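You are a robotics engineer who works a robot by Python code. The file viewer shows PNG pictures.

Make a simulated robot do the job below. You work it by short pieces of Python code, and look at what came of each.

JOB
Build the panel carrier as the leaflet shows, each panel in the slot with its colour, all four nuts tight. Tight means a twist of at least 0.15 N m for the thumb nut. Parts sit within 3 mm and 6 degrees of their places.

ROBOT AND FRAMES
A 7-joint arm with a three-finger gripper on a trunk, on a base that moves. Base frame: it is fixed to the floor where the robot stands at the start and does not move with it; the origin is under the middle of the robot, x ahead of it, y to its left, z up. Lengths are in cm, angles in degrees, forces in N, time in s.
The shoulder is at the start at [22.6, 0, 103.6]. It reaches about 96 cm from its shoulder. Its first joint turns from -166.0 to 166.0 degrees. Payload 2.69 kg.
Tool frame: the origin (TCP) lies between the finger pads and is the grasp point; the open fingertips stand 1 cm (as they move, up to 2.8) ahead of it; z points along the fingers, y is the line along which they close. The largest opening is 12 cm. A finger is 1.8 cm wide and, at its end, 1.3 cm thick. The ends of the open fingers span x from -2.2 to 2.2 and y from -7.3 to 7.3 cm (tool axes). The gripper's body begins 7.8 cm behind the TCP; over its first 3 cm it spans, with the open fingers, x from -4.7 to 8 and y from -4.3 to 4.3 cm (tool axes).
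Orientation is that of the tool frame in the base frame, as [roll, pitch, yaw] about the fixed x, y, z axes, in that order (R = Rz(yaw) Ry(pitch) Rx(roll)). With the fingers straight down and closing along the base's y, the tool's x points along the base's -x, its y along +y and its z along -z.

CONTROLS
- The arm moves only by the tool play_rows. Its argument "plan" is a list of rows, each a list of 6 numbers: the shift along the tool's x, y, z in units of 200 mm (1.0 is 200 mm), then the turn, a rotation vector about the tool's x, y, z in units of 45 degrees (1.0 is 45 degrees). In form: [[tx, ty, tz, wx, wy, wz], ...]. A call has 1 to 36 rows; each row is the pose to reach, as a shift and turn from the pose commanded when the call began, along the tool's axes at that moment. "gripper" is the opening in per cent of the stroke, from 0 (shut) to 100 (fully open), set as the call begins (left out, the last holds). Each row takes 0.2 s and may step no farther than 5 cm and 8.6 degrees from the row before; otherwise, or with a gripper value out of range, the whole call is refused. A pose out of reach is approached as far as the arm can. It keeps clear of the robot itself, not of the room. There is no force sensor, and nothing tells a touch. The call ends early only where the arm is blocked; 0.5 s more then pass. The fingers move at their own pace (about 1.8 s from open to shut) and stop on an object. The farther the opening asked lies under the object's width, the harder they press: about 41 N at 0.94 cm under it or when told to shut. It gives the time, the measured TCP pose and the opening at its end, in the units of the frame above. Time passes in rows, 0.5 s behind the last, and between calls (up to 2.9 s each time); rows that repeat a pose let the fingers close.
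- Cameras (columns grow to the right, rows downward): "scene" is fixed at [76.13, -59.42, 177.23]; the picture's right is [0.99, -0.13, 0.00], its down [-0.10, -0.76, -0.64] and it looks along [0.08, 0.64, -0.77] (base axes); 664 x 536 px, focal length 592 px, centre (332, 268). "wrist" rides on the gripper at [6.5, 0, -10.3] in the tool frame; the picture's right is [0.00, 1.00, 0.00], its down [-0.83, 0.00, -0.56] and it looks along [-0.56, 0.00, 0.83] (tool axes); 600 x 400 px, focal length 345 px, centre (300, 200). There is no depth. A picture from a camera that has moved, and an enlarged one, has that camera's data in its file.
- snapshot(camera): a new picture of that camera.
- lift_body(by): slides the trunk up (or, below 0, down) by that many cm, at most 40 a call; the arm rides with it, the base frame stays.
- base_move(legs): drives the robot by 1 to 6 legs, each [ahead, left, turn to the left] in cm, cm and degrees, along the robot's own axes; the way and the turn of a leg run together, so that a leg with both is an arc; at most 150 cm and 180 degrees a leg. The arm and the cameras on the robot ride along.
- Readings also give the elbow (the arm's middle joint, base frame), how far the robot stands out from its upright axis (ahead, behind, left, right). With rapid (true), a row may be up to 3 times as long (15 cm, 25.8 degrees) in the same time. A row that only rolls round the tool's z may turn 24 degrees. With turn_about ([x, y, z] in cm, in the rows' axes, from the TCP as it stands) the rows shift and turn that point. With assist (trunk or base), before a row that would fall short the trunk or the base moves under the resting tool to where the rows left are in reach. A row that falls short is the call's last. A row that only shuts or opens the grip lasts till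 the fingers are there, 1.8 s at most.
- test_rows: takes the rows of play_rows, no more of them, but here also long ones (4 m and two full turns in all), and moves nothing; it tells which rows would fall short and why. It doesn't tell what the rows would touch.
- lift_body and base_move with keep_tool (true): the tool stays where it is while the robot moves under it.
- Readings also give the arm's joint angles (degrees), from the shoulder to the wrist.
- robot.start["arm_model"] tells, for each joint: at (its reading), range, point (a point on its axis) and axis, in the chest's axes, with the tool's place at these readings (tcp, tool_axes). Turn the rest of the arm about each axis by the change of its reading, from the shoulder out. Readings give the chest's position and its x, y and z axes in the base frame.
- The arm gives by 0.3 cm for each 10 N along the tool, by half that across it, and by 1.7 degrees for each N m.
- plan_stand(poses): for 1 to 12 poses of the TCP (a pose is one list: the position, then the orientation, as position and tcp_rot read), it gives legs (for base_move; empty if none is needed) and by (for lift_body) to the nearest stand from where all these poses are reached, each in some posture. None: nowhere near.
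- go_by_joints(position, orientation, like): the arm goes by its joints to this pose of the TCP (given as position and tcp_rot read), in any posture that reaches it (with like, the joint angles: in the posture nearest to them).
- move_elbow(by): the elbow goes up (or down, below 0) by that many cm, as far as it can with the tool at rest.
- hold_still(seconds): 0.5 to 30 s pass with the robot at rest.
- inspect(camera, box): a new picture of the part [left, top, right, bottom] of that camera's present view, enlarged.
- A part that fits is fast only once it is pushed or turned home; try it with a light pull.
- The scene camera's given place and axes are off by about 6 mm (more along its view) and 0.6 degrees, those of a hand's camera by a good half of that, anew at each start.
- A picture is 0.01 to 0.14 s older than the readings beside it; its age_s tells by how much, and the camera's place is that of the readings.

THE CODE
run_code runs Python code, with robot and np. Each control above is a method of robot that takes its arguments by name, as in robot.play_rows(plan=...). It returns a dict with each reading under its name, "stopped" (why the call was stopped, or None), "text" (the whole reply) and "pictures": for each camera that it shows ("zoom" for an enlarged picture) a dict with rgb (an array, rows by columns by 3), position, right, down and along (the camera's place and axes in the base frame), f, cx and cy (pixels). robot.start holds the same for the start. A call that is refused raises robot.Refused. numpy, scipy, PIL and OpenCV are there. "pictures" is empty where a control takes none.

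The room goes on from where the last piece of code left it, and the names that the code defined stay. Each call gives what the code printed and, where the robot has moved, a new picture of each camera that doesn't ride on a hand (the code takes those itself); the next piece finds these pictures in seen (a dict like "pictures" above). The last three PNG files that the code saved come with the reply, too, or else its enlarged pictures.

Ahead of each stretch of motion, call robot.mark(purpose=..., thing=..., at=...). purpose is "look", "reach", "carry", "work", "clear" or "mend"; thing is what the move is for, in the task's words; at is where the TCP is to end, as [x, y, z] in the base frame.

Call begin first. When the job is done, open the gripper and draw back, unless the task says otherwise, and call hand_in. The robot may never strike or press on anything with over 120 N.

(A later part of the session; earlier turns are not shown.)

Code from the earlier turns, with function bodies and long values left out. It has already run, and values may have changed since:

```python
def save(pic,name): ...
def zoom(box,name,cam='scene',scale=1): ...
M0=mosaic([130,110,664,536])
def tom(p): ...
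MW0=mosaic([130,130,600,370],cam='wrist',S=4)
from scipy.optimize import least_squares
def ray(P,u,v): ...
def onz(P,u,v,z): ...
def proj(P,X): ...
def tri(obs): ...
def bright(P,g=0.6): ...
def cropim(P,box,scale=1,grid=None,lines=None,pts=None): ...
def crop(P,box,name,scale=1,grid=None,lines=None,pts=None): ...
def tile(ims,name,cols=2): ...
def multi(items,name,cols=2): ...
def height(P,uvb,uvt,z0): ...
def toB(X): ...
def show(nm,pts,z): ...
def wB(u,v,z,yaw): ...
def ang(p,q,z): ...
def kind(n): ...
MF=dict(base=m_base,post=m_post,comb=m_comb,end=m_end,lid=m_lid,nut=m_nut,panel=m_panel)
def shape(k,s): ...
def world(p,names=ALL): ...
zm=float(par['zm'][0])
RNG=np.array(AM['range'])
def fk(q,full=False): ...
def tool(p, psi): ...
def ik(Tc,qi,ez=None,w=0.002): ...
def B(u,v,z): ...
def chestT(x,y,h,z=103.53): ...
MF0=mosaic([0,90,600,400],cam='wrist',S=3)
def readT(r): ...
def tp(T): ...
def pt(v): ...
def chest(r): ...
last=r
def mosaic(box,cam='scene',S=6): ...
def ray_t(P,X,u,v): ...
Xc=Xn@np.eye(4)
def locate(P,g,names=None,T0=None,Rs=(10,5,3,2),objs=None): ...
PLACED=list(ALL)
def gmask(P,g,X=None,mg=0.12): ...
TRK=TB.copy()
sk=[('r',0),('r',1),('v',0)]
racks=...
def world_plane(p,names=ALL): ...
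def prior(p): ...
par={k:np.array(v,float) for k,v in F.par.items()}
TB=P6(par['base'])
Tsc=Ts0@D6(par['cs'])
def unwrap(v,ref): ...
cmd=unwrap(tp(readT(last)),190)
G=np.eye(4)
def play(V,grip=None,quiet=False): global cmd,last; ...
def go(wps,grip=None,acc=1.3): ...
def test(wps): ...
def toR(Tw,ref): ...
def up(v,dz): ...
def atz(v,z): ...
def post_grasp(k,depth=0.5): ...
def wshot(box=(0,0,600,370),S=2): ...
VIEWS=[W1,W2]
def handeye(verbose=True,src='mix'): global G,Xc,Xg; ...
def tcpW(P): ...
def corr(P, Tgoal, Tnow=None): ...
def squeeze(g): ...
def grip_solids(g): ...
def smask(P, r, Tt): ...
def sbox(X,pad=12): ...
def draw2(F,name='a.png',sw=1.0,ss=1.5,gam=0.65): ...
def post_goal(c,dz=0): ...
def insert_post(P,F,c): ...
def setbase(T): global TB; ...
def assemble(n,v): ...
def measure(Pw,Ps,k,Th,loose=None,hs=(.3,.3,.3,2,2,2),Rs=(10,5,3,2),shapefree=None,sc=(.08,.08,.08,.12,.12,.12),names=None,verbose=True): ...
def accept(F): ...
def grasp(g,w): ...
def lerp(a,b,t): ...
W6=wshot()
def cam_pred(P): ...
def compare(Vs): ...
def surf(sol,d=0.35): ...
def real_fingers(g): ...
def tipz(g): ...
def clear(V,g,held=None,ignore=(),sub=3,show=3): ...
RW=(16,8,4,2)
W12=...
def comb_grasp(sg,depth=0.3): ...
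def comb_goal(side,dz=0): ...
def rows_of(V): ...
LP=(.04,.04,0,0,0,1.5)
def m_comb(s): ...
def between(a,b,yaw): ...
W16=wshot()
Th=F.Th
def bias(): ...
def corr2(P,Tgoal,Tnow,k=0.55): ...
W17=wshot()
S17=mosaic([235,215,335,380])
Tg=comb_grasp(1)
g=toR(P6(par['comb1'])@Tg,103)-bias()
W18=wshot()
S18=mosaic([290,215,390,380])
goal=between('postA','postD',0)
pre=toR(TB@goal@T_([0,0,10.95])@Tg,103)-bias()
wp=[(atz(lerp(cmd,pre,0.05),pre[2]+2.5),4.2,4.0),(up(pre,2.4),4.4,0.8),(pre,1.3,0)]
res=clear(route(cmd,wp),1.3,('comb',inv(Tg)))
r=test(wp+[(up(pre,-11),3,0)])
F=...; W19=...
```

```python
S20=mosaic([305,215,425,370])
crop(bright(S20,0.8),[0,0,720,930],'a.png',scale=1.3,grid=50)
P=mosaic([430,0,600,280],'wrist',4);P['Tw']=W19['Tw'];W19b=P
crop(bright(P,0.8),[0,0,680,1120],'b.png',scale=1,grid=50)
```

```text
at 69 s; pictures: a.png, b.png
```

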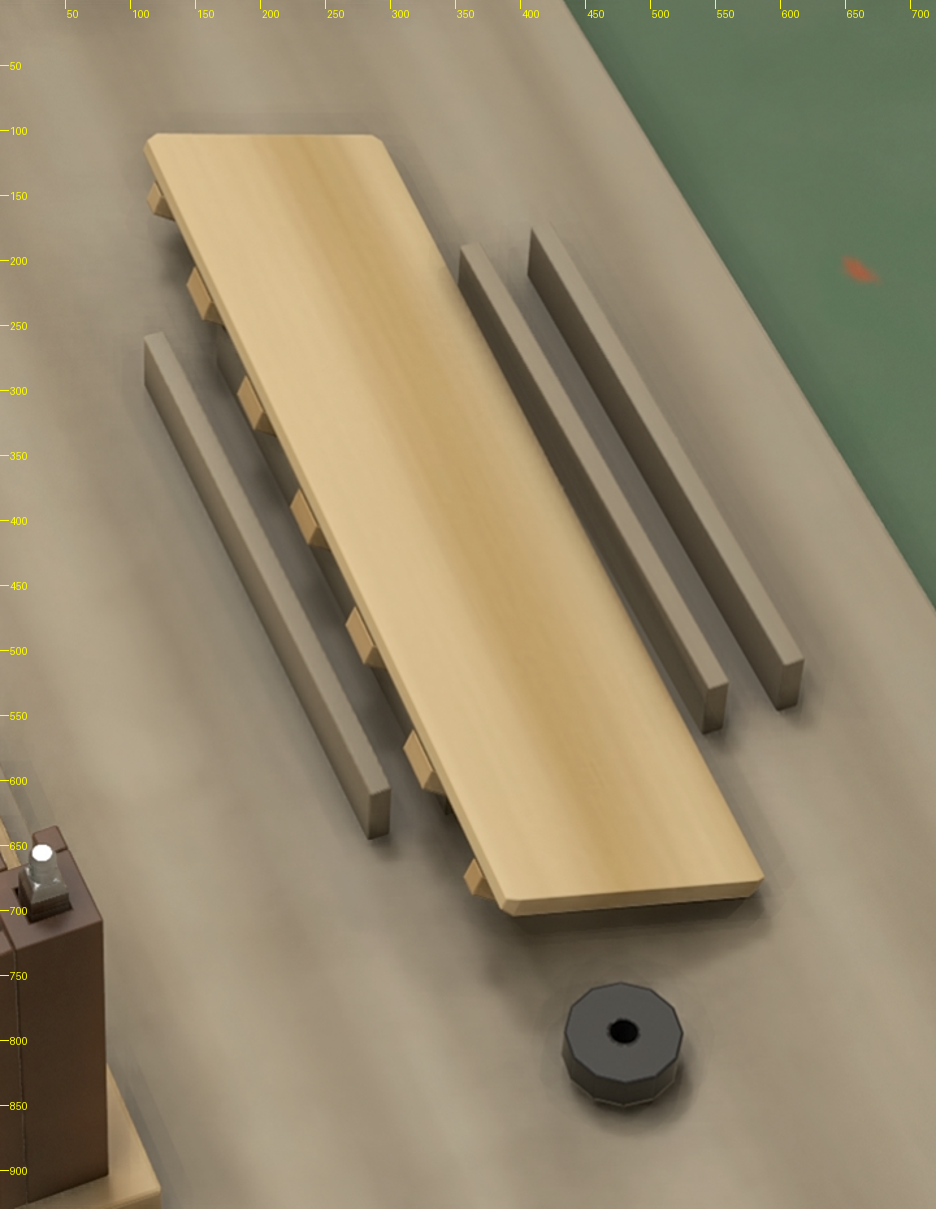

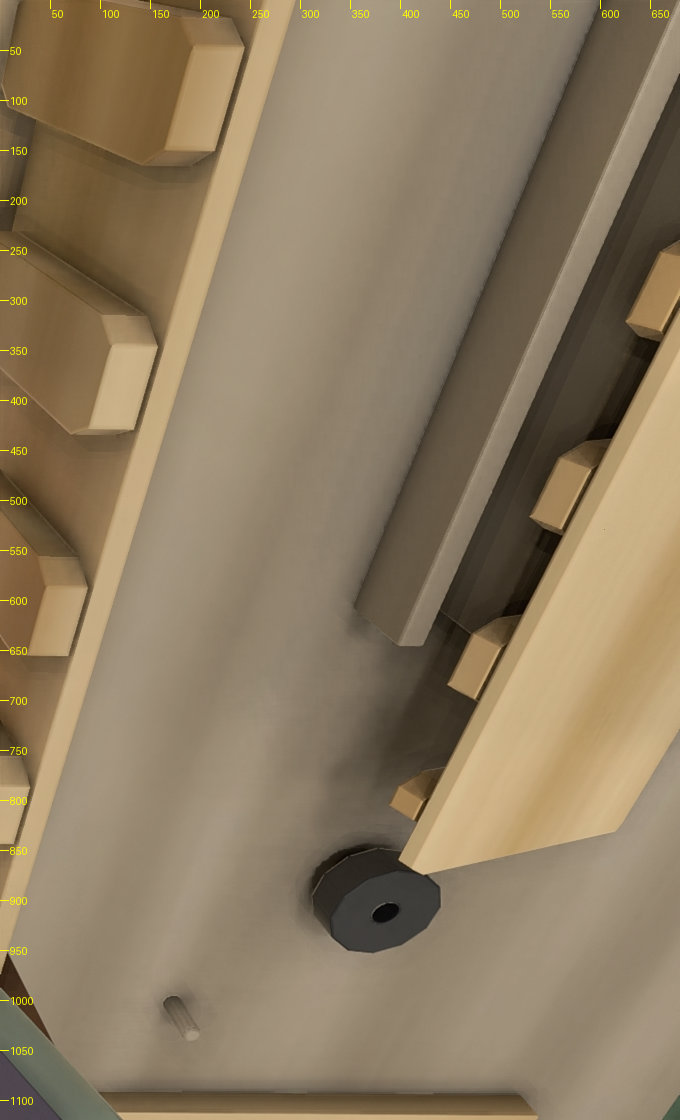

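```python
def onzT(P,Tc,u,v,z):
    o,d=ray_t(P,Tc,u,v);return o+d*(z-o[2])/d[2]
Ki=inv(TRK)
for nm,p,z in[('rail1 near top',(368/1.3*1.3,790/1.3),2.05)]:pass
def K_(x,y,z): return ap(Ki,onzT(S20,Tsc,x/1.3,y/1.3,zm+z))
for nm,pts in dict(r1=[(369,792,2.05),(390,787,2.05),(144,337,2.05),(162,332,2.05),(367,839,0),(388,833,0)],r3=[(706,686,2.05),(728,680,2.05),(460,247,2.05),(703,735,0)],r4=[(783,665,2.05),(803,659,2.05),(531,229,2.05),(778,711,0)],
   comb=[(155,134,3.55),(513,902,3.55),(376,136,1.2),(764,877,1.2)]).items():
    for p in pts:print(nm,p,K_(*p))
a=np.radians(19)
Rl=np.array([[-np.sin(a),0,-np.cos(a)],[0,1,0],[np.cos(a),0,-np.sin(a)]]).T
Tl0=TRK@T_([17.6,0.5,3.3],Rl)
def m_rails(s):
    u1,u2,u3,u4,w,v0,v1,h=s
    return [box(u,u+w,v0,v1,0,h,skip=[('r',0)]) for u in(u1,u2,u3,u4)]
MF['rails']=m_rails
p=dict(h=np.zeros(6),s=np.array([16,18.05,25,27.05,.6,-7.9,8.0,2.05]))
ob=lambda p:dict(comb=(Tl0@D6(p['h']),shape('comb',par['s_comb'])),rails=(TRK,shape('rails',p['s'])))
F=Fit(p,[dict(P=S20,cam=lambda p:Tsc,objs=ob),dict(P=W19b,cam=lambda p:W19['Tw'],objs=ob)],dict(h=None,s=None),lambda q:np.r_[q['h']/[1,1,1,5,5,5],(q['s']-p['s'])/.3])
F.run(Rs=(25,16,10,6,3,2));F.report()
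Tl=Tl0@D6(F.par['h']);print(Ki@Tl)
tile([F.draw(0,scale=1.2),F.draw(1)],'a.png')
```

```text
r1 (369, 792, 2.05) [15.885 -7.827  2.05 ]
r1 (390, 787, 2.05) [16.414 -7.869  2.05 ]
r1 (144, 337, 2.05) [15.894  7.749  2.05 ]
r1 (162, 332, 2.05) [16.395  7.745  2.05 ]
r1 (367, 839, 0) [15.921 -7.777  0.   ]
r1 (388, 833, 0) [16.47  -7.794  0.   ]
r3 (706, 686, 2.05) [24.831 -7.801  2.05 ]
r3 (728, 680, 2.05) [25.415 -7.825  2.05 ]
r3 (460, 247, 2.05) [24.862  7.764  2.05 ]
r3 (703, 735, 0) [24.935 -7.823 -0.   ]
r4 (783, 665, 2.05) [26.881 -7.886  2.05 ]
r4 (803, 659, 2.05) [27.423 -7.892  2.05 ]
r4 (531, 229, 2.05) [26.889  7.694  2.05 ]
r4 (778, 711, 0) [27.004 -7.811  0.   ]
comb (155, 134, 3.55) [18.231 13.165  3.55 ]
comb (513, 902, 3.55) [ 17.383 -12.895   3.55 ]
comb (376, 136, 1.2) [24.651 13.068  1.2  ]
comb (764, 877, 1.2) [ 24.057 -12.94    1.2  ]
h [-0.068 -0.369 -0.08   1.682  0.172  0.092] sd [0.011 0.007 0.011 0.069 0.127 0.058]
s [15.915 18.498 24.901 26.95   0.555 -7.836  7.821  1.96 ] sd [0.013 0.03  0.012 0.013 0.008 0.02  0.059 0.019]
{(0, 'comb'): (311, 0.28), (0, 'rails'): (335, 0.13), (1, 'comb'): (170, 0.33), (1, 'rails'): (111, 0.15)}
[[-0.328  0.028  0.944 17.546]
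 [ 0.002  1.    -0.029  0.131]
 [-0.945 -0.008 -0.328  3.39 ]
 [ 0.     0.     0.     1.   ]]
at 69 s; pictures: a.png
```

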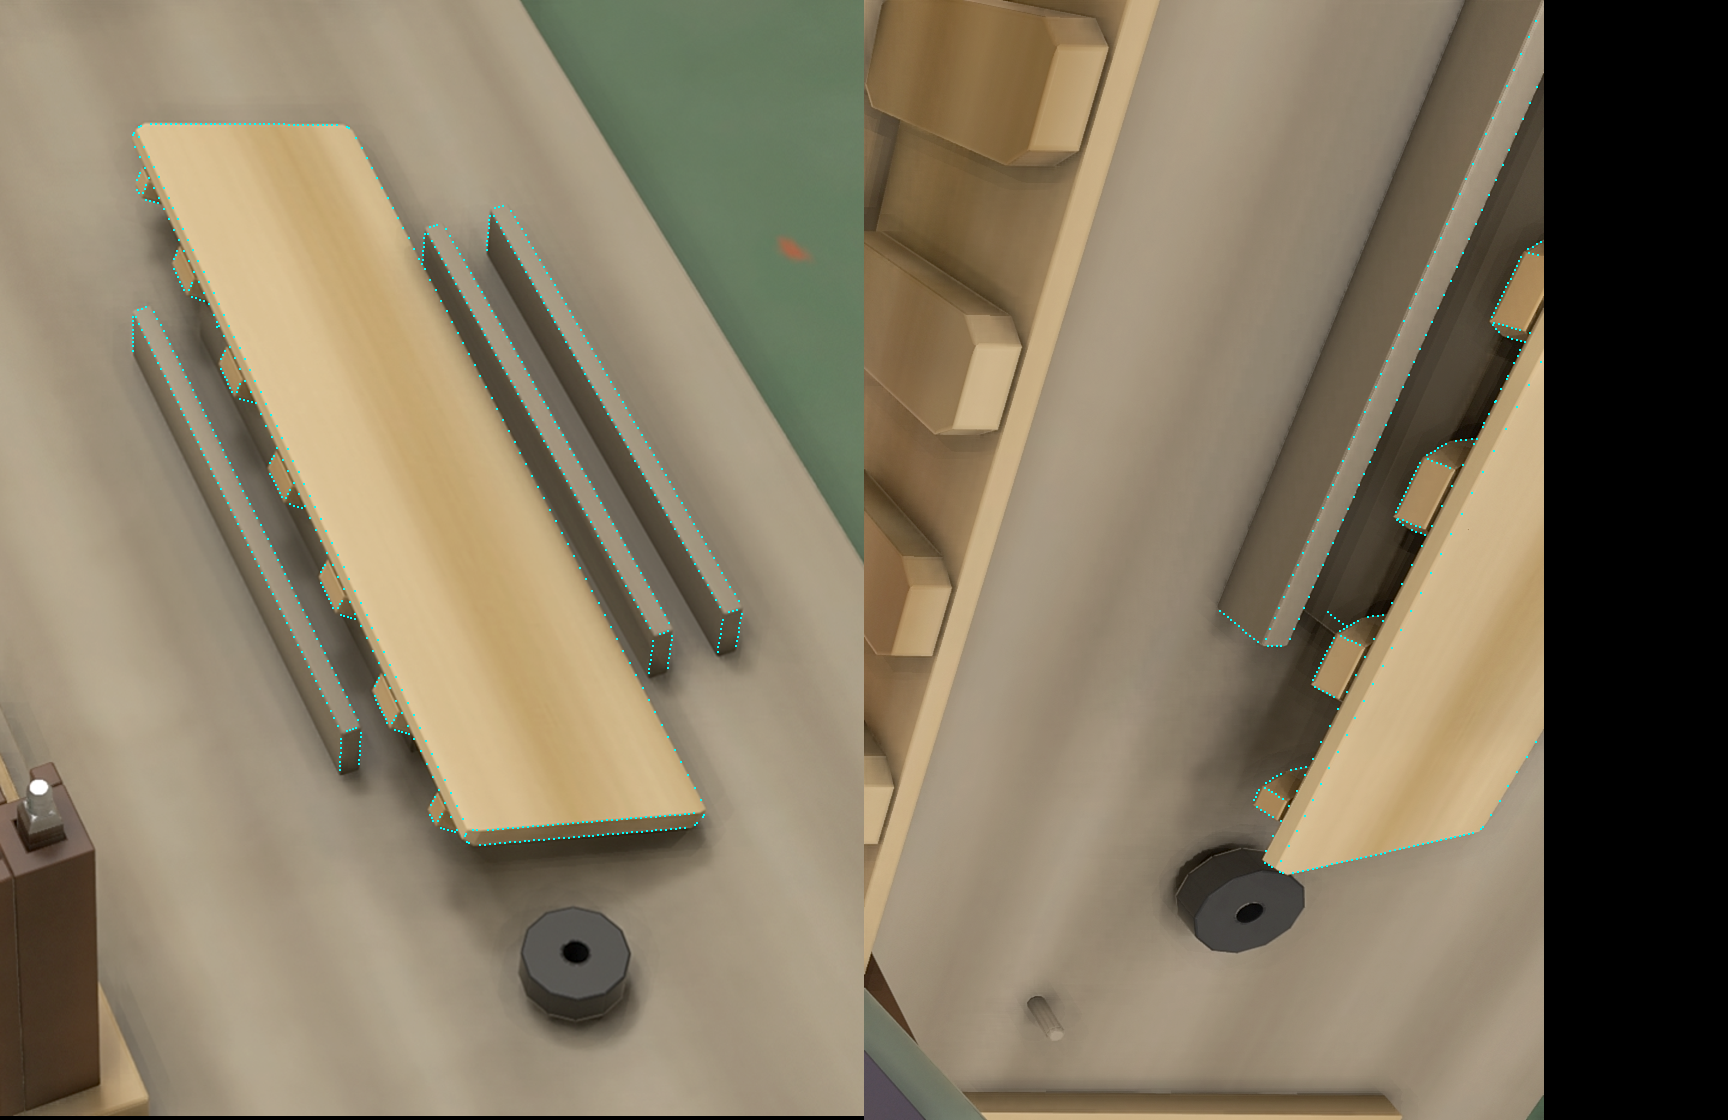

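```python
par['comb1']=toP6(Tl);PLACED.append('comb1')
racks=[box(u,u+.555,-7.83,7.83,0,1.98,skip=sk) for u in(15.915,17.96,24.9,26.95)]+racks[2:]
def tipz(g): return 2.8-(6.5-np.sqrt(6.5**2-((g-3)/2)**2))
# knuckle size from the wrist picture (gap 0)
for nm,x,pts in[('single',1.1,[(513,404),(461,408),(566,412)]),('front',2.4,[(700,316),(642,325),(757,330)])]:
    for p in pts:
        o,d=ray_t(W19,Xc,*p);print(nm,o+d*(x-o[0])/d[0])
Hc=par['s_comb'][2];y0=9.2;dd=0.5
Tgw=T_([dd-tipz(Hc),y0,Hc/2],np.array([[0,-1,0],[0,0,-1],[1,0,0]]).T)
g=toR(Tl@Tgw,-77);print(g)
goal=between('postA','postD',0)
e_pre=toR(TB@goal@T_([0,0,11.0])@Tgw,-77);e_end=toR(TB@goal@T_([0,0,2.0])@Tgw,-77);print(e_pre,e_end)
Tch=chest(last)
q=np.array(last['joint angles'])
q,e,pts=ik(inv(Tch)@pt(g),np.r_[q[:6],110],ez=12);print('grasp',np.round(q),e)
for back in(30,36):
    Tb=Tch@T_([-back,0,0]);qq=q.copy()
    st=atz(g,105);st[:2]-=back*Tch[:2,0]
    for v in [lerp(st,up(e_pre,3),t) for t in np.linspace(0,1,7)]+[e_pre,e_end]:
        qq,e,pts=ik(inv(Tb)@pt(v),qq,w=0.01);print(back,np.round(qq),'%.2f'%e,np.round(ap(Tb,pts[3])))
c=np.array(last['robot x, y, heading'][:2])-34*Tch[:2,0]
ims=[]
for P in(W6,W12):
    ring=[prj(Kof(P),P['Tw'],np.array([c[0]+41*np.cos(a),c[1]+41*np.sin(a),0]))[0] for a in np.linspace(0,6.28,120)]
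    ims.append(cropim(bright(P,.7),[0,0,1200,740],1,None,None,ring))
tile(ims,'a.png',1)
# fixture rail on the near side
for p,z in[((997,203),1.0),((999,217),1.0),((993,191),0)]:print(ap(Ki,onzT(MW0,MF0['Tw'],*p,zm+z)))
for p,z in[((558,1560),1.0),((574,1556),1.0),((560,1570),0),((414,1084),1.0)]:print(ap(Ki,onzT(M0,Tsc,*p,zm+z)))
print(tri([(dict(MW0,position=MF0['Tw'][:3,3],right=MF0['Tw'][:3,0],down=MF0['Tw'][:3,1],along=MF0['Tw'][:3,2]),(1097,204)),(dict(M0,position=Tsc[:3,3],right=Tsc[:3,0],down=Tsc[:3,1],along=Tsc[:3,2]),(557,1559))])[0]-[0,0,zm])
```

```text
single [ 1.1  -1.21 -2.68]
single [ 1.1   -1.899 -2.784]
single [ 1.1   -0.484 -2.863]
front [ 2.4    1.228 -2.581]
front [ 2.4    0.477 -2.837]
front [ 2.4    1.882 -2.947]
[ 90.403  22.461  87.909  -4.293  18.648 -78.453]
[ 61.836  15.659  99.86   20.949 -87.564 -76.542] [ 61.842  15.66   90.86   20.949 -87.564 -76.542]
grasp [  32.  111. -109.   72.  -53.   95.  125.] 0.0025346232890258017
30 [  28.  121. -104.   58.  -47.  113.  121.] 0.01 [ 40.  -3. 122.]
30 [ 42. 124. -93.  79. -55.  95. 128.] 0.02 [ 37. -10. 124.]
30 [ 53. 124. -84.  97. -68.  79. 137.] 0.02 [ 33. -15. 124.]
30 [ 63. 124. -80. 113. -85.  65. 150.] 0.02 [ 30. -19. 124.]
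30 [  67.  118.  -79.  127. -114.   60.  169.] 0.03 [ 30. -22. 121.]
30 [  66.   97.  -80.  136. -148.   72.  172.] 0.04 [ 33. -25. 109.]
30 [  67.   90.  -83.  139. -164.   71.  172.] 2.75 [ 32. -26. 104.]
30 [  68.   89.  -86.  139. -164.   70.  172.] 3.64 [ 32. -26. 103.]
30 [  94.  -29.  -83.  135. -164.   48.   50.] 0.43 [ 9. 19. 72.]
36 [  28.  121. -104.   58.  -47.  113.  121.] 0.01 [ 34.  -5. 122.]
36 [ 40. 124. -94.  76. -55.  95. 127.] 0.02 [ 31. -10. 124.]
36 [ 51. 124. -86.  93. -68.  79. 135.] 0.02 [ 28. -15. 124.]
36 [ 59. 124. -84. 108. -85.  63. 148.] 0.02 [ 26. -19. 124.]
36 [  63.  119.  -83.  120. -114.   57.  166.] 0.03 [ 26. -22. 121.]
36 [  62.   99.  -83.  127. -148.   66.  172.] 0.04 [ 29. -24. 110.]
36 [  62.   92.  -85.  128. -164.   65.  172.] 2.82 [ 29. -25. 105.]
36 [  63.   90.  -87.  128. -164.   64.  172.] 3.62 [ 29. -25. 104.]
36 [ -70.   34.   83.  124. -164.   47.   45.] 0.44 [ 9. 20. 74.]
[-10.489 -12.453   1.   ]
[-10.009 -12.441   1.   ]
[-10.283 -12.394   0.   ]
[-9.624 -9.785  1.   ]
[-9.149 -9.82   1.   ]
[-9.634 -9.515  0.   ]
[-9.641  9.301  1.   ]
[64.505 -3.003  0.753]
at 69 s; pictures: a.png
```

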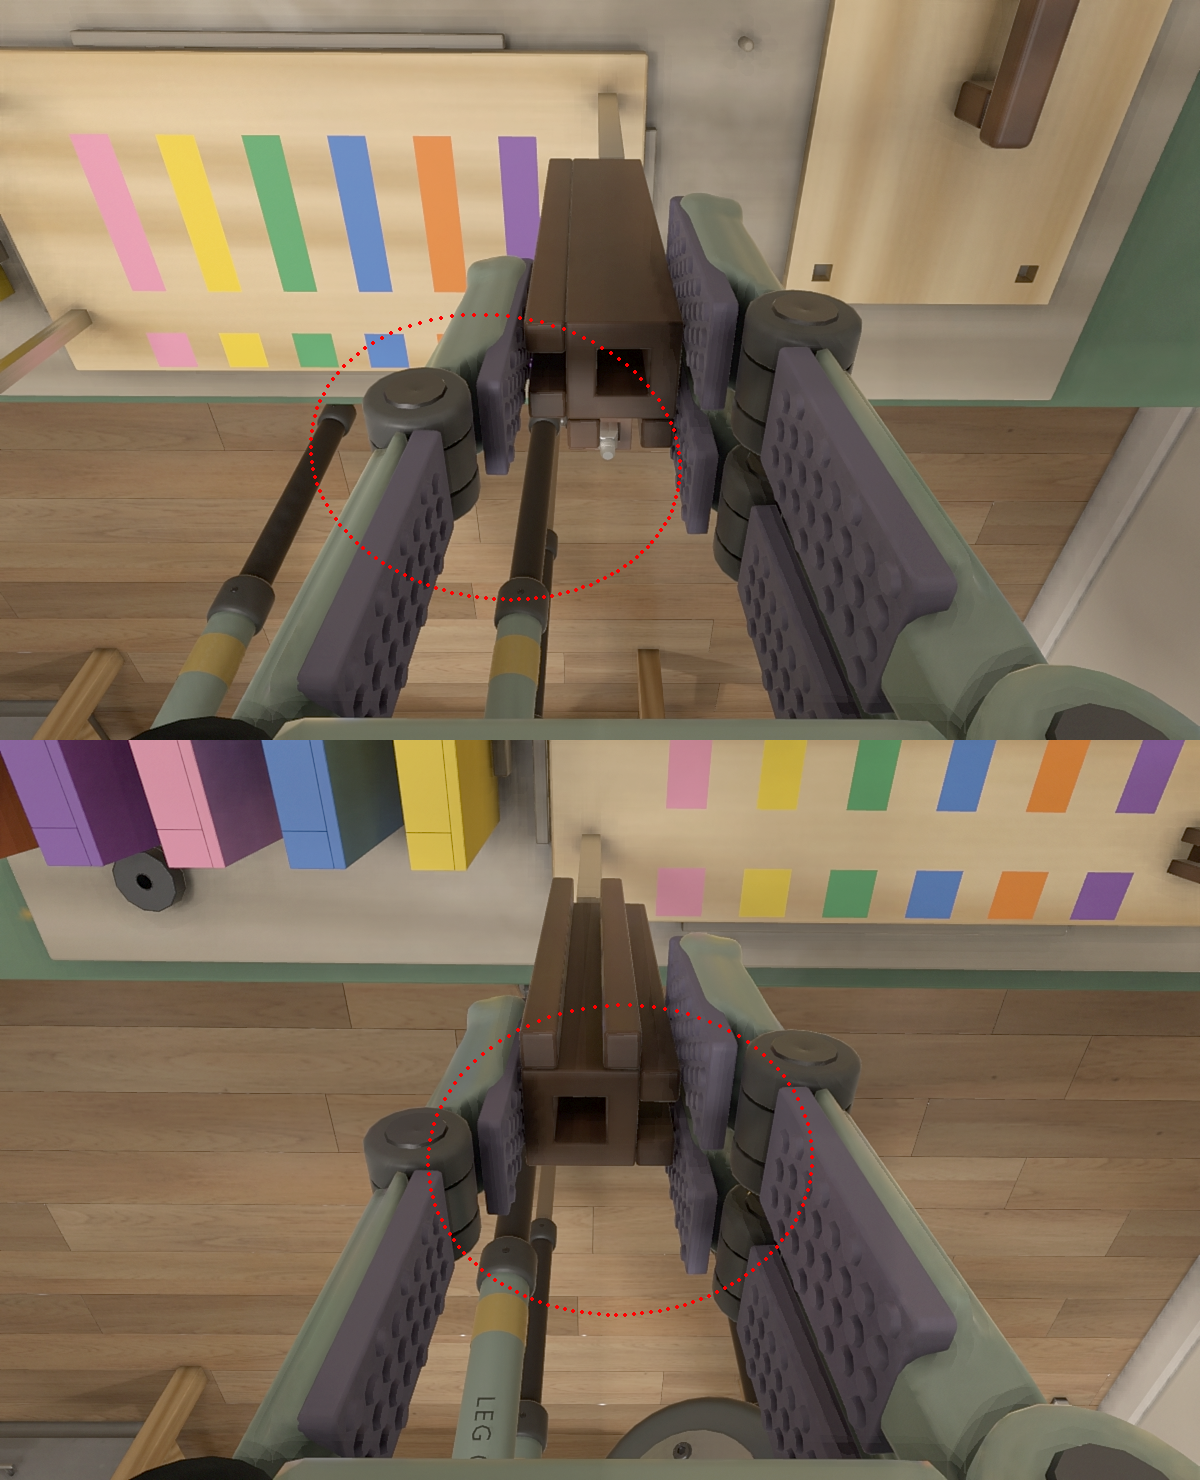

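```python
def ik2(Tc,qi,w=0.01):
    mid=RNG.mean(1);half=(RNG[:,1]-RNG[:,0])/2
    def f(q):
        d=toD6(inv(Tc)@fk(q));return np.r_[d[:3]*3,d[3:],(q-qi)*w*0.3,((q-mid)/half)**6*0.5]
    s=least_squares(f,np.clip(qi,RNG[:,0]+.01,RNG[:,1]-.01),bounds=(RNG[:,0],RNG[:,1]),max_nfev=80)
    return s.x,np.linalg.norm(s.fun[:6]),fk(s.x,True)[1]
for back,left,turn in[(32,0,0),(40,0,0),(32,15,0),(38,15,0),(28,25,0),(34,25,0),(32,22,-25),(42,25,0)]:
    Tb=Tch@T_([-12.73,0,0])@T_([-back,left,0],Rz(turn))@T_([12.73,0,0]);qq=q.copy()
    st=tp(Tb@inv(Tch)@pt(atz(g,105)));out=[]
    for v in [lerp(st,up(e_pre,3),t) for t in np.linspace(0,1,7)]+[e_pre,lerp(e_pre,e_end,.5),e_end]:
        qq,e,pts=ik2(inv(Tb)@pt(v),qq);out.append((np.round(qq),round(e,2),np.round(ap(inv(TB)@Tb,pts[3]))))
    print(back,left,turn)
    for o in(out[3],out[6],out[7],out[-1]):print('   ',*o)
```

```text
32 0 0
    [  54.  100.  -67.  111. -102.   89.  148.] 0.0 [-42. -19.  26.]
    [  66.   91.  -83.  135. -164.   69.  172.] 9.19 [-47. -24.  19.]
    [  66.   90.  -86.  135. -164.   68.  172.] 12.02 [-47. -24.  18.]
    [ -72.   77.  107.  132. -157.   64.   -5.] 0.01 [-51.  40.   9.]
40 0 0
    [  50.   99.  -68.  104. -104.   88.  144.] 0.0 [-48. -17.  25.]
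    [  59.   93.  -86.  120. -164.   61.  172.] 9.31 [-52. -21.  20.]
    [  59.   91.  -88.  120. -164.   60.  172.] 11.82 [-52. -21.  19.]
    [ -63.   76.  102.  117. -160.   57.   -5.] 0.01 [-54.  37.   9.]
32 15 0
    [  63.   99.  -66.  111. -100.   86.  139.] 0.0 [-46.  -8.  25.]
    [  66.   33.  -50.  131. -156.   57.  103.] 0.01 [-54.   4. -11.]
    [  54.   22.  -36.  131. -155.   57.   90.] 0.01 [-54.  11. -14.]
    [  39.    7.  -18.  127. -150.   47.   71.] 0.01 [-58.  19. -17.]
38 15 0
    [  60.   98.  -67.  105. -101.   85.  136.] 0.0 [-50.  -6.  25.]
    [  57.   37.  -45.  121. -159.   53.  103.] 0.01 [-56.   4.  -9.]
    [  43.   27.  -29.  121. -158.   53.   89.] 0.01 [-56.  11. -12.]
    [  18.   14.    1.  117. -152.   45.   69.] 0.01 [-59.  19. -16.]
28 25 0
    [ 71.  98. -65. 113. -97.  84. 134.] 0.0 [-47.  -0.  25.]
    [  91.   43.  -61.  129. -137.   46.  101.] 0.0 [-58.   7.  -7.]
    [  89.   34.  -59.  128. -136.   48.   91.] 0.0 [-58.  11. -10.]
    [  92.   16.  -59.  125. -130.   46.   67.] 0.0 [-58.  21. -16.]
34 25 0
    [ 67.  98. -66. 107. -98.  83. 132.] 0.0 [-50.   1.  25.]
    [  80.   46.  -57.  119. -141.   44.  102.] 0.0 [-59.   6.  -5.]
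    [  76.   37.  -52.  119. -140.   45.   91.] 0.0 [-59.  11.  -9.]
    [  74.   21.  -47.  116. -135.   42.   70.] 0.0 [-60.  19. -14.]
32 22 -25
    [ 51.  95. -65. 107. -93.  79. 137.] 0.0 [-55. -14.  23.]
    [  32.   32.  -45.  129. -162.   58.  103.] 0.02 [-53.   3. -11.]
    [  16.   22.  -27.  129. -161.   57.   89.] 0.01 [-54.  10. -14.]
    [ -12.    8.    4.  125. -155.   47.   72.] 0.01 [-59.  18. -17.]
42 25 0
    [  62.   98.  -68.   99. -100.   83.  128.] 0.0 [-56.   3.  24.]
    [  68.   51.  -53.  105. -144.   39.  102.] 0.01 [-61.   7.  -3.]
    [  63.   42.  -45.  105. -143.   40.   91.] 0.0 [-61.  11.  -7.]
    [  56.   29.  -35.  102. -138.   36.   71.] 0.0 [-62.  17. -12.]
at 69 s; pictures: none, as the robot has not moved
```

```python
y0=-9.1
Tgw=T_([dd-tipz(Hc),y0,Hc/2],np.array([[0,-1,0],[0,0,-1],[1,0,0]]).T)
def back(Tt,d): return Tt@T_([0,0,-d])
g=toR(Tl@Tgw,-77)-bias();pre=toR(back(Tl@Tgw,2.5),-77)-bias();pre2=toR(back(Tl@Tgw,7),-77)-bias()
mid=atz(lerp(cmd,pre2,0.7),102);mid[:2]=lerp(cmd,pre2,0.8)[:2]
wp=[(mid,4.4,6),(pre2,4.4,3),(pre,2,0)]
res=clear(route(cmd,wp+[(g,1,0)]),8.2);r=test(wp+[(g,1,0)])
res=clear([g],7.2)
print(onzT(W6,W6['Tw'],108,652,0),onzT(W6,W6['Tw'],648,652,0))
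e_pre=toR(TB@goal@T_([0,0,11.0])@Tgw,-77);e_end=toR(TB@goal@T_([0,0,2.0])@Tgw,-77)
for bk,left,turn in[(33,0,0),(33,6,0),(36,10,0)]:
    Tb=Tch@T_([-bk,left,0]);qq=q.copy()
    st=toR(TB@pt([17,-9,19,0,0,-90]),-77);st=tp(Tb@inv(Tch)@pt(st));out=[]
    for v in [lerp(st,up(e_pre,3),t) for t in np.linspace(0,1,7)]+[e_pre,lerp(e_pre,e_end,.5),e_end]:
        qq,e,pts=ik2(inv(Tb)@pt(v),qq);out.append((np.round(qq),round(e,2),np.round(ap(inv(TB)@Tb,pts[3]))))
    print(bk,left,turn)
    for o in(out[0],out[3],out[5],out[6],out[7],out[-1]):print('   ',*o)
```

```text
clearance: [(('hand', 'mat'), 0.16, 29), (('hand', 'comb1'), 0.39, 29), (('hand', 'racks'), 0.49, 29)] rows 30
30 every row is in reach
clearance: [(('hand', 'comb1'), -0.11, 0), (('hand', 'mat'), 0.14, 0), (('hand', 'racks'), 0.48, 0)] rows 0
[-104.014   90.42     0.   ] [-70.229 -54.106   0.   ]
33 0 0
    [ 65. 113. -78.  86. -67. 103. 115.] 0.0 [-49. -21.  33.]
    [  80.   91.  -64.  116. -104.   76.  127.] 0.0 [-57. -27.  21.]
    [  81.   64.  -65.  127. -140.   61.  125.] 0.0 [-58. -25.   4.]
    [  70.   37.  -51.  127. -151.   53.  102.] 0.01 [-56. -13.  -9.]
    [  62.   27.  -41.  127. -150.   54.   90.] 0.01 [-55.  -8. -13.]
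    [  50.   11.  -27.  123. -145.   46.   70.] 0.01 [-58.   1. -16.]
33 6 0
    [ 65. 113. -78.  86. -67. 103. 115.] 0.0 [-49. -15.  33.]
    [  82.   91.  -65.  114. -103.   75.  122.] 0.0 [-58. -22.  20.]
    [  86.   66.  -66.  123. -133.   54.  119.] 0.0 [-61. -20.   5.]
    [  80.   44.  -57.  121. -142.   46.  101.] 0.0 [-59. -12.  -6.]
    [  76.   35.  -51.  121. -141.   47.   91.] 0.0 [-58.  -8. -10.]
    [  73.   19.  -46.  118. -135.   43.   70.] 0.0 [-60.   1. -15.]
36 10 0
    [ 65. 113. -78.  86. -67. 103. 115.] 0.0 [-52. -11.  33.]
    [  81.   91.  -65.  110. -102.   73.  119.] 0.0 [-60. -17.  20.]
    [  86.   69.  -67.  115. -129.   49.  116.] 0.0 [-63. -16.   7.]
    [  80.   51.  -59.  112. -136.   38.  101.] 0.0 [-61. -11.  -3.]
    [  78.   43.  -55.  112. -135.   39.   92.] 0.0 [-61.  -7.  -6.]
    [  77.   30.  -53.  108. -130.   36.   72.] 0.0 [-62.  -1. -12.]
at 69 s; pictures: scene
```

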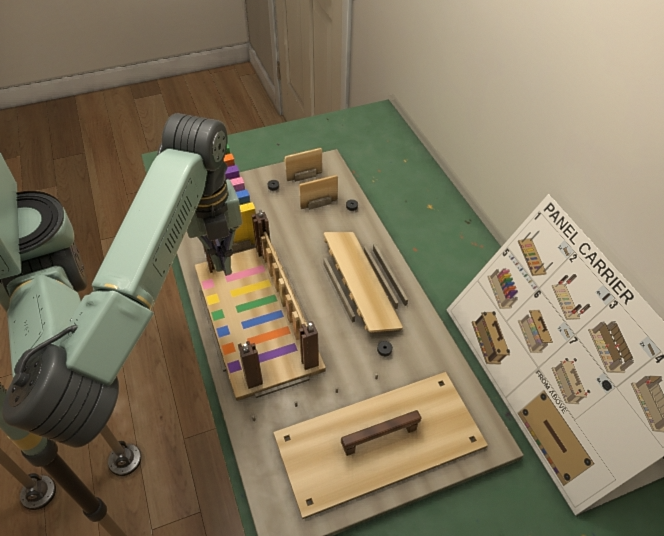

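```python
robot.mark(purpose='mend',thing='fallen second long side wall',at=list(g[:3]))
go(wp,grip=8.3)
W21=wshot();S21=mosaic([320,260,440,360])
F=measure(W21,S21,None,None,loose=dict(comb1=(.1,)*3+(.5,)*3),Rs=RW,sc=(.15,)*6)
print('goal-now',corr(W21,back(F.L['comb1']@Tgw,2.5))-cmd)
draw2(F,sw=1.0,ss=1)
```

```text
rows 28 t 75.4 cmd [ 95.001   4.711  90.371  -4.222  18.617 -78.394] err [-0.131  0.189  0.169  0.    -0.293  0.128] gap 8.33 q [43.7, 112.2, -111.8, 63.3, -56.0, 100.5, 104.3] elb [68.7, -6.22, 116.09]
c [-0.118  0.074  0.038  0.008 -0.04  -0.019] sd [0.038 0.04  0.05  0.14  0.131 0.11 ]
base [-0.043  0.036  0.     0.     0.    -0.032] sd [0.079 0.048 0.237]
comb1 [ 0.001 -0.006  0.003 -0.004  0.081 -0.017] sd [0.049 0.038 0.036 0.115 0.23  0.169]
{(0, 'base'): (17, 1.03), (0, 'postB'): (21, 0.19), (0, 'comb2'): (17, 0.15), (0, 'comb1'): (187, 0.13), (1, 'base'): (2, 2.47), (1, 'nut4'): (48, 0.2), (1, 'comb1'): (152, 0.13)}
comb1 in board [ 17.595   0.093   2.02    3.574 109.187  -2.381]
tcp - cmd [-0.153  0.294  0.095  0.063 -0.191  0.071]
goal-now [ 0.049 -0.286 -0.053 -0.167  0.299 -0.124]
at 75 s; pictures: scene, a.png
```

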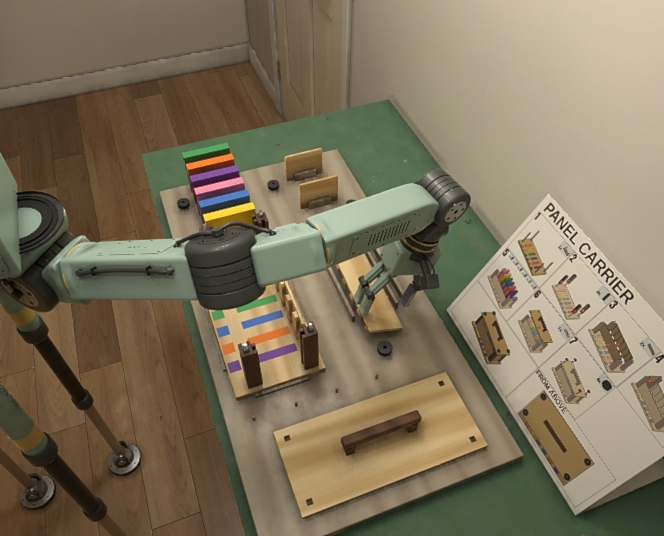

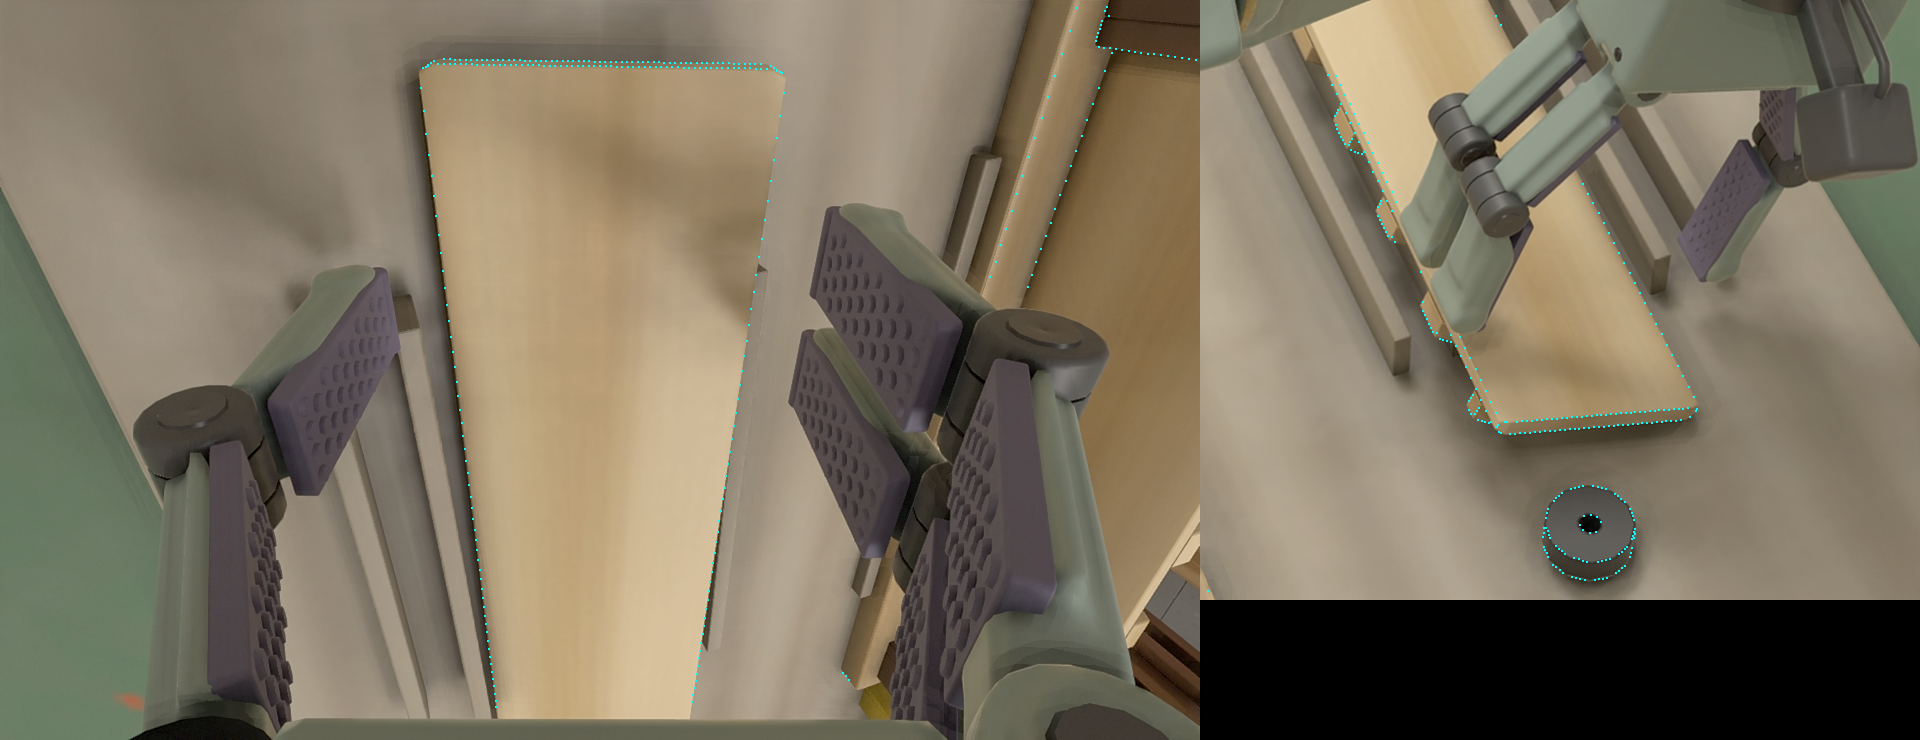

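```python
def withT(P,T): return dict(P,position=T[:3,3],right=T[:3,0],down=T[:3,1],along=T[:3,2])
for a,b in[((385,268),(503,282)),((399,347),(478,243))]:
    X,e=tri([(withT(W21,W21['Tw']),a),(withT(S21,Tsc),b)]);print(ap(inv(F.Tt),X),e)
print(tipz(8.33))
multi([(bright(S21,.7),[450,120,620,300],5,20),(bright(W21,.7),[290,240,430,400],5,20)],'a.png')
```

```text
[ 1.055 -4.179  2.078] [0.03309621639401001, 0.03309621639401142]
[-0.811 -4.251  2.325] [0.04900160237755909, 0.04900160237757282]
2.228555894988256
at 75 s; pictures: a.png
```

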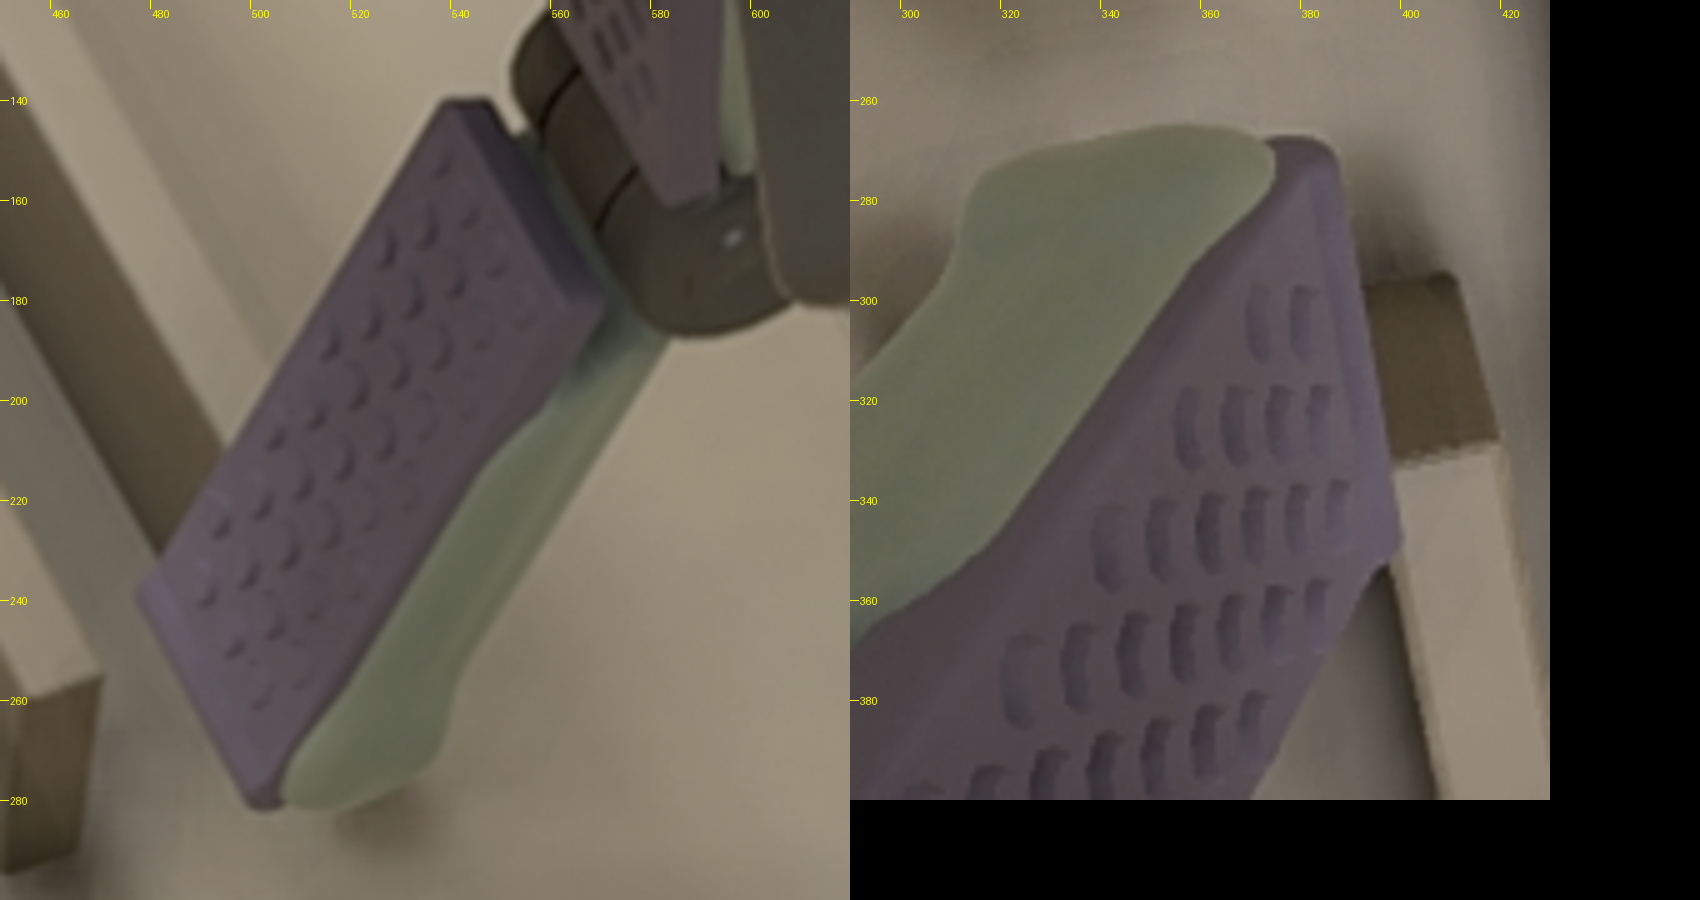

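```python
Tl=F.L['comb1'];dd=0.65
Tgw=T_([dd-tipz(Hc),y0,Hc/2],np.array([[0,-1,0],[0,0,-1],[1,0,0]]).T)
g=corr2(W21,Tl@Tgw,F.Tt,0.8);print(g-cmd)
p1=g.copy();p1[:3]=ap(pt(g),[0,0,-1.6])
go([(p1,1.2,0.5),(g,0.9,0)])
squeeze(6.0)
PLACED.remove('comb1')
p1=g.copy();p1[:3]=ap(pt(g),[0,0,-3.0])
go([(p1,1.2,0)],acc=0.8)
W22=wshot();S22=mosaic([310,215,440,360])
F=measure(W22,S22,'comb',inv(Tgw),Rs=RW,sc=(.15,)*6,hs=(.3,.3,.3,3,3,3))
draw2(F,sw=1.0,ss=.9)
```

```text
[-0.808 -0.425 -2.546 -0.141  0.254 -0.098]
rows 4 t 76.7 cmd [ 94.193   4.285  87.825  -4.363  18.871 -78.492] err [-0.153 -0.025  0.125 -0.25   0.088  0.072] gap 8.33 q [45.2, 110.9, -112.7, 66.3, -56.9, 98.3, 105.2] elb [68.21, -7.21, 115.26]
rows 1 t 77.6 cmd [ 94.193   4.285  87.825  -4.363  18.871 -78.492] err [-0.153  0.015  0.125 -0.25   0.088  0.072] gap 7.2 q [45.1, 110.9, -112.7, 66.3, -56.9, 98.3, 105.2] elb [68.21, -7.21, 115.26]
rows 5 t 79.0 cmd [ 95.162   4.509  90.655  -4.363  18.871 -78.492] err [-0.152  0.001  0.155 -0.05  -0.073 -0.11 ] gap 7.2 q [43.2, 112.0, -112.0, 61.8, -56.1, 101.6, 103.8] elb [68.95, -5.86, 115.79]
c [-0.107  0.044 -0.003  0.025 -0.02  -0.032] sd [0.027 0.031 0.034 0.13  0.128 0.105]
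h [ 0.002  0.07   0.026  0.213 -0.155  0.307] sd [0.035 0.01  0.011 0.084 0.352 0.214]
base [0.008 0.007 0.    0.    0.    0.009] sd [0.068 0.037 0.266]
{(0, 'base'): (15, 1.28), (0, 'postB'): (25, 0.16), (0, 'comb2'): (18, 0.1), (0, 'held'): (169, 0.19), (1, 'base'): (10, 0.37), (1, 'nut4'): (48, 0.19), (1, 'postB'): (39, 0.09), (1, 'held'): (118, 0.34)}
held in board [ 18.598   0.078   4.856   4.299 109.102  -2.589]
tcp - cmd [-0.105  0.143  0.106 -0.004 -0.055 -0.061]
at 79 s; pictures: scene, a.png
```

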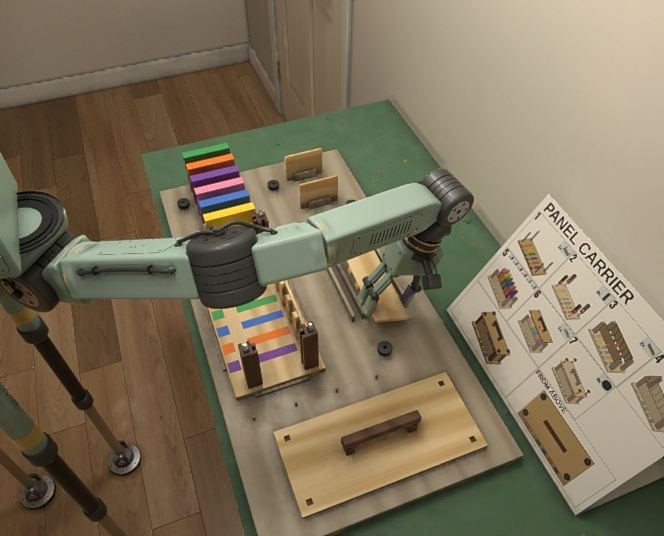

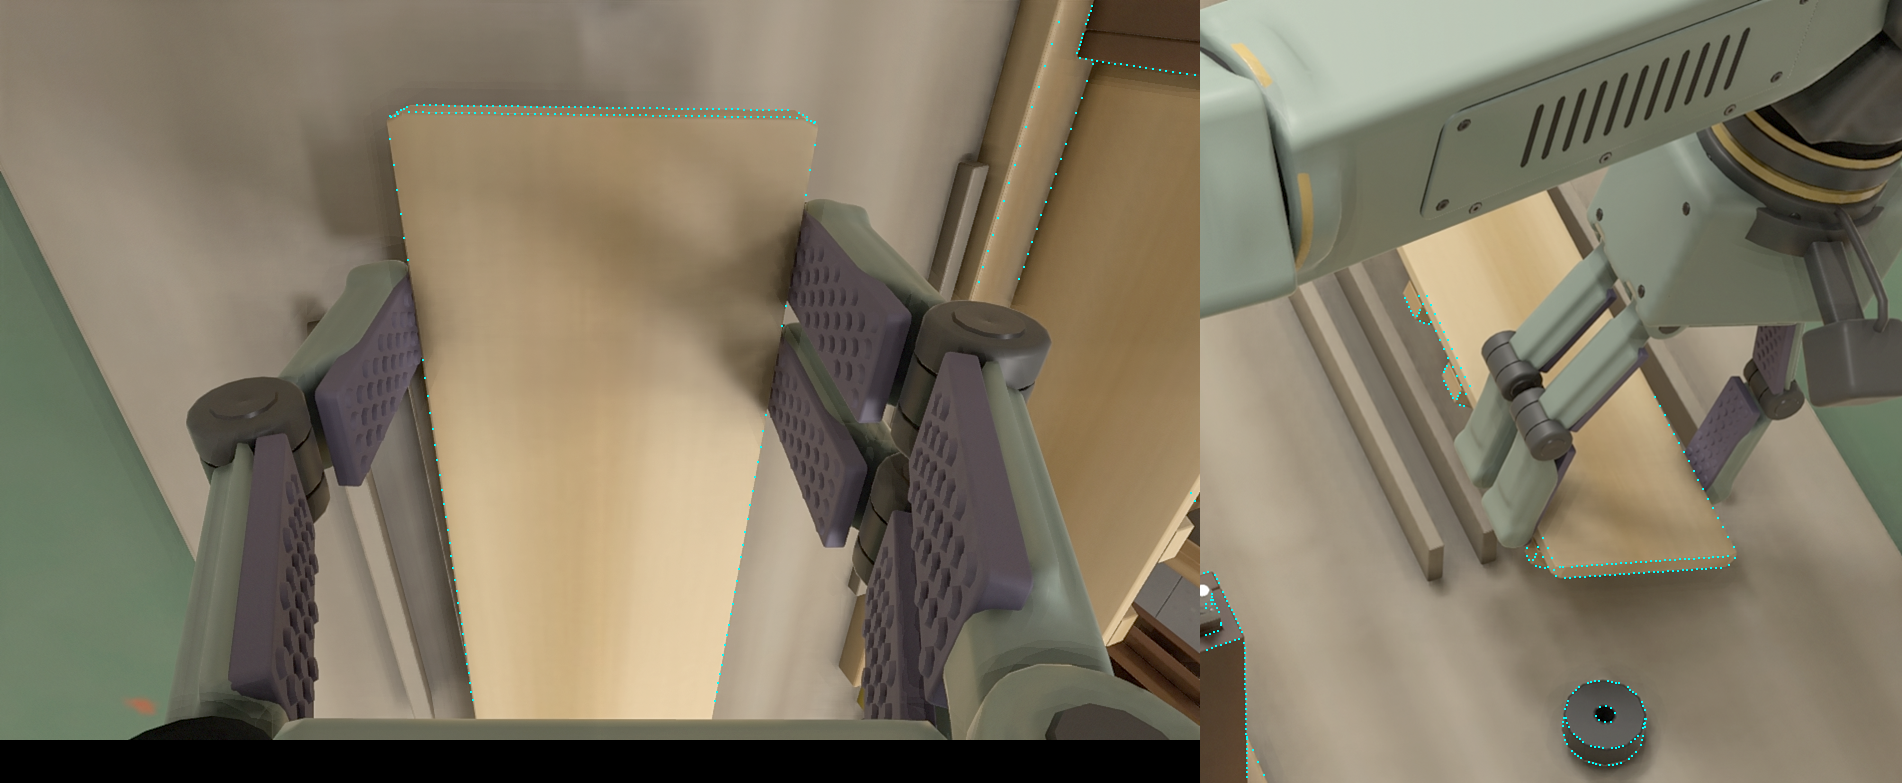

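```python
Thw=F.Th
e_pre=toR(TB@goal@T_([0,0,11.0])@inv(Thw),-77)-bias()
hi=lerp(toR(TB@pt([21,-9.1,19,0,0,-90]),-77),e_pre,0)
hi[3:]=lerp(hi,e_pre,0.33)[3:]
wp=[(up(lerp(cmd,hi,0.0),2),2,1.5),(hi,3.5,0)]
res=clear(route(cmd,wp),7.2,('comb',Thw));r=test(wp);print(hi)
robot.mark(purpose='mend',thing='second long side wall',at=list(up(e_pre,-9)[:3]))
go(wp,acc=1.0)
def drive(legs):
    global last,cmd
    c0=np.array(last['robot x, y, heading']);T0=readT(last);Tc0=pt(cmd)
    r=robot.base_move(legs=legs);last=r;print(r['text'])
    if r['stopped']:raise RuntimeError(r['stopped'])
    cmd=unwrap(tp(readT(r)@inv(T0)@Tc0),cmd[5])
if last['finger_gap']>7: drive([[-33,6,0]])
```

```text
clearance: [(('hand', 'racks'), 0.97, 0), (('held', 'racks'), 0.98, 0), (('held', 'nut4'), 2.85, 0), (('held', 'mat'), 2.95, 0), (('hand', 'mat'), 2.95, 0)] rows 12
12 every row is in reach
[ 93.791   4.454 104.292   6.774 -28.917 -76.61 ]
rows 12 t 81.8 cmd [ 93.791   4.454 104.292   6.774 -28.917 -76.61 ] err [-0.171 -0.074  0.148  0.069 -0.087 -0.317] gap 7.2 q [77.9, 110.0, -72.9, 104.5, -81.5, 74.9, 122.1] elb [54.88, -20.85, 116.93]
time: 84.4
position: [60.15, 2.92, 104.27]
tcp_rot: [-150.3, -0.1, -76.9]
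finger_gap: 7.2
joint angles: [77.7, 110.1, -73.0, 104.4, -81.5, 75.1, 122.1]
elbow: [21.31, -22.06, 116.95]
trunk travel left (down, up): [-61.3, 0.0]
robot x, y, heading: [-17.96, 1.99, 12.8]
stands out: [81.7, 30.6, 30.6, 39.4]
chest position: [-5.48, 4.56, 103.58]
chest axes: [[0.9754, 0.2203, -0.0003], [-0.2203, 0.9754, 0.0001], [0.0003, 0.0, 1.0]]
at 84 s; pictures: scene
```

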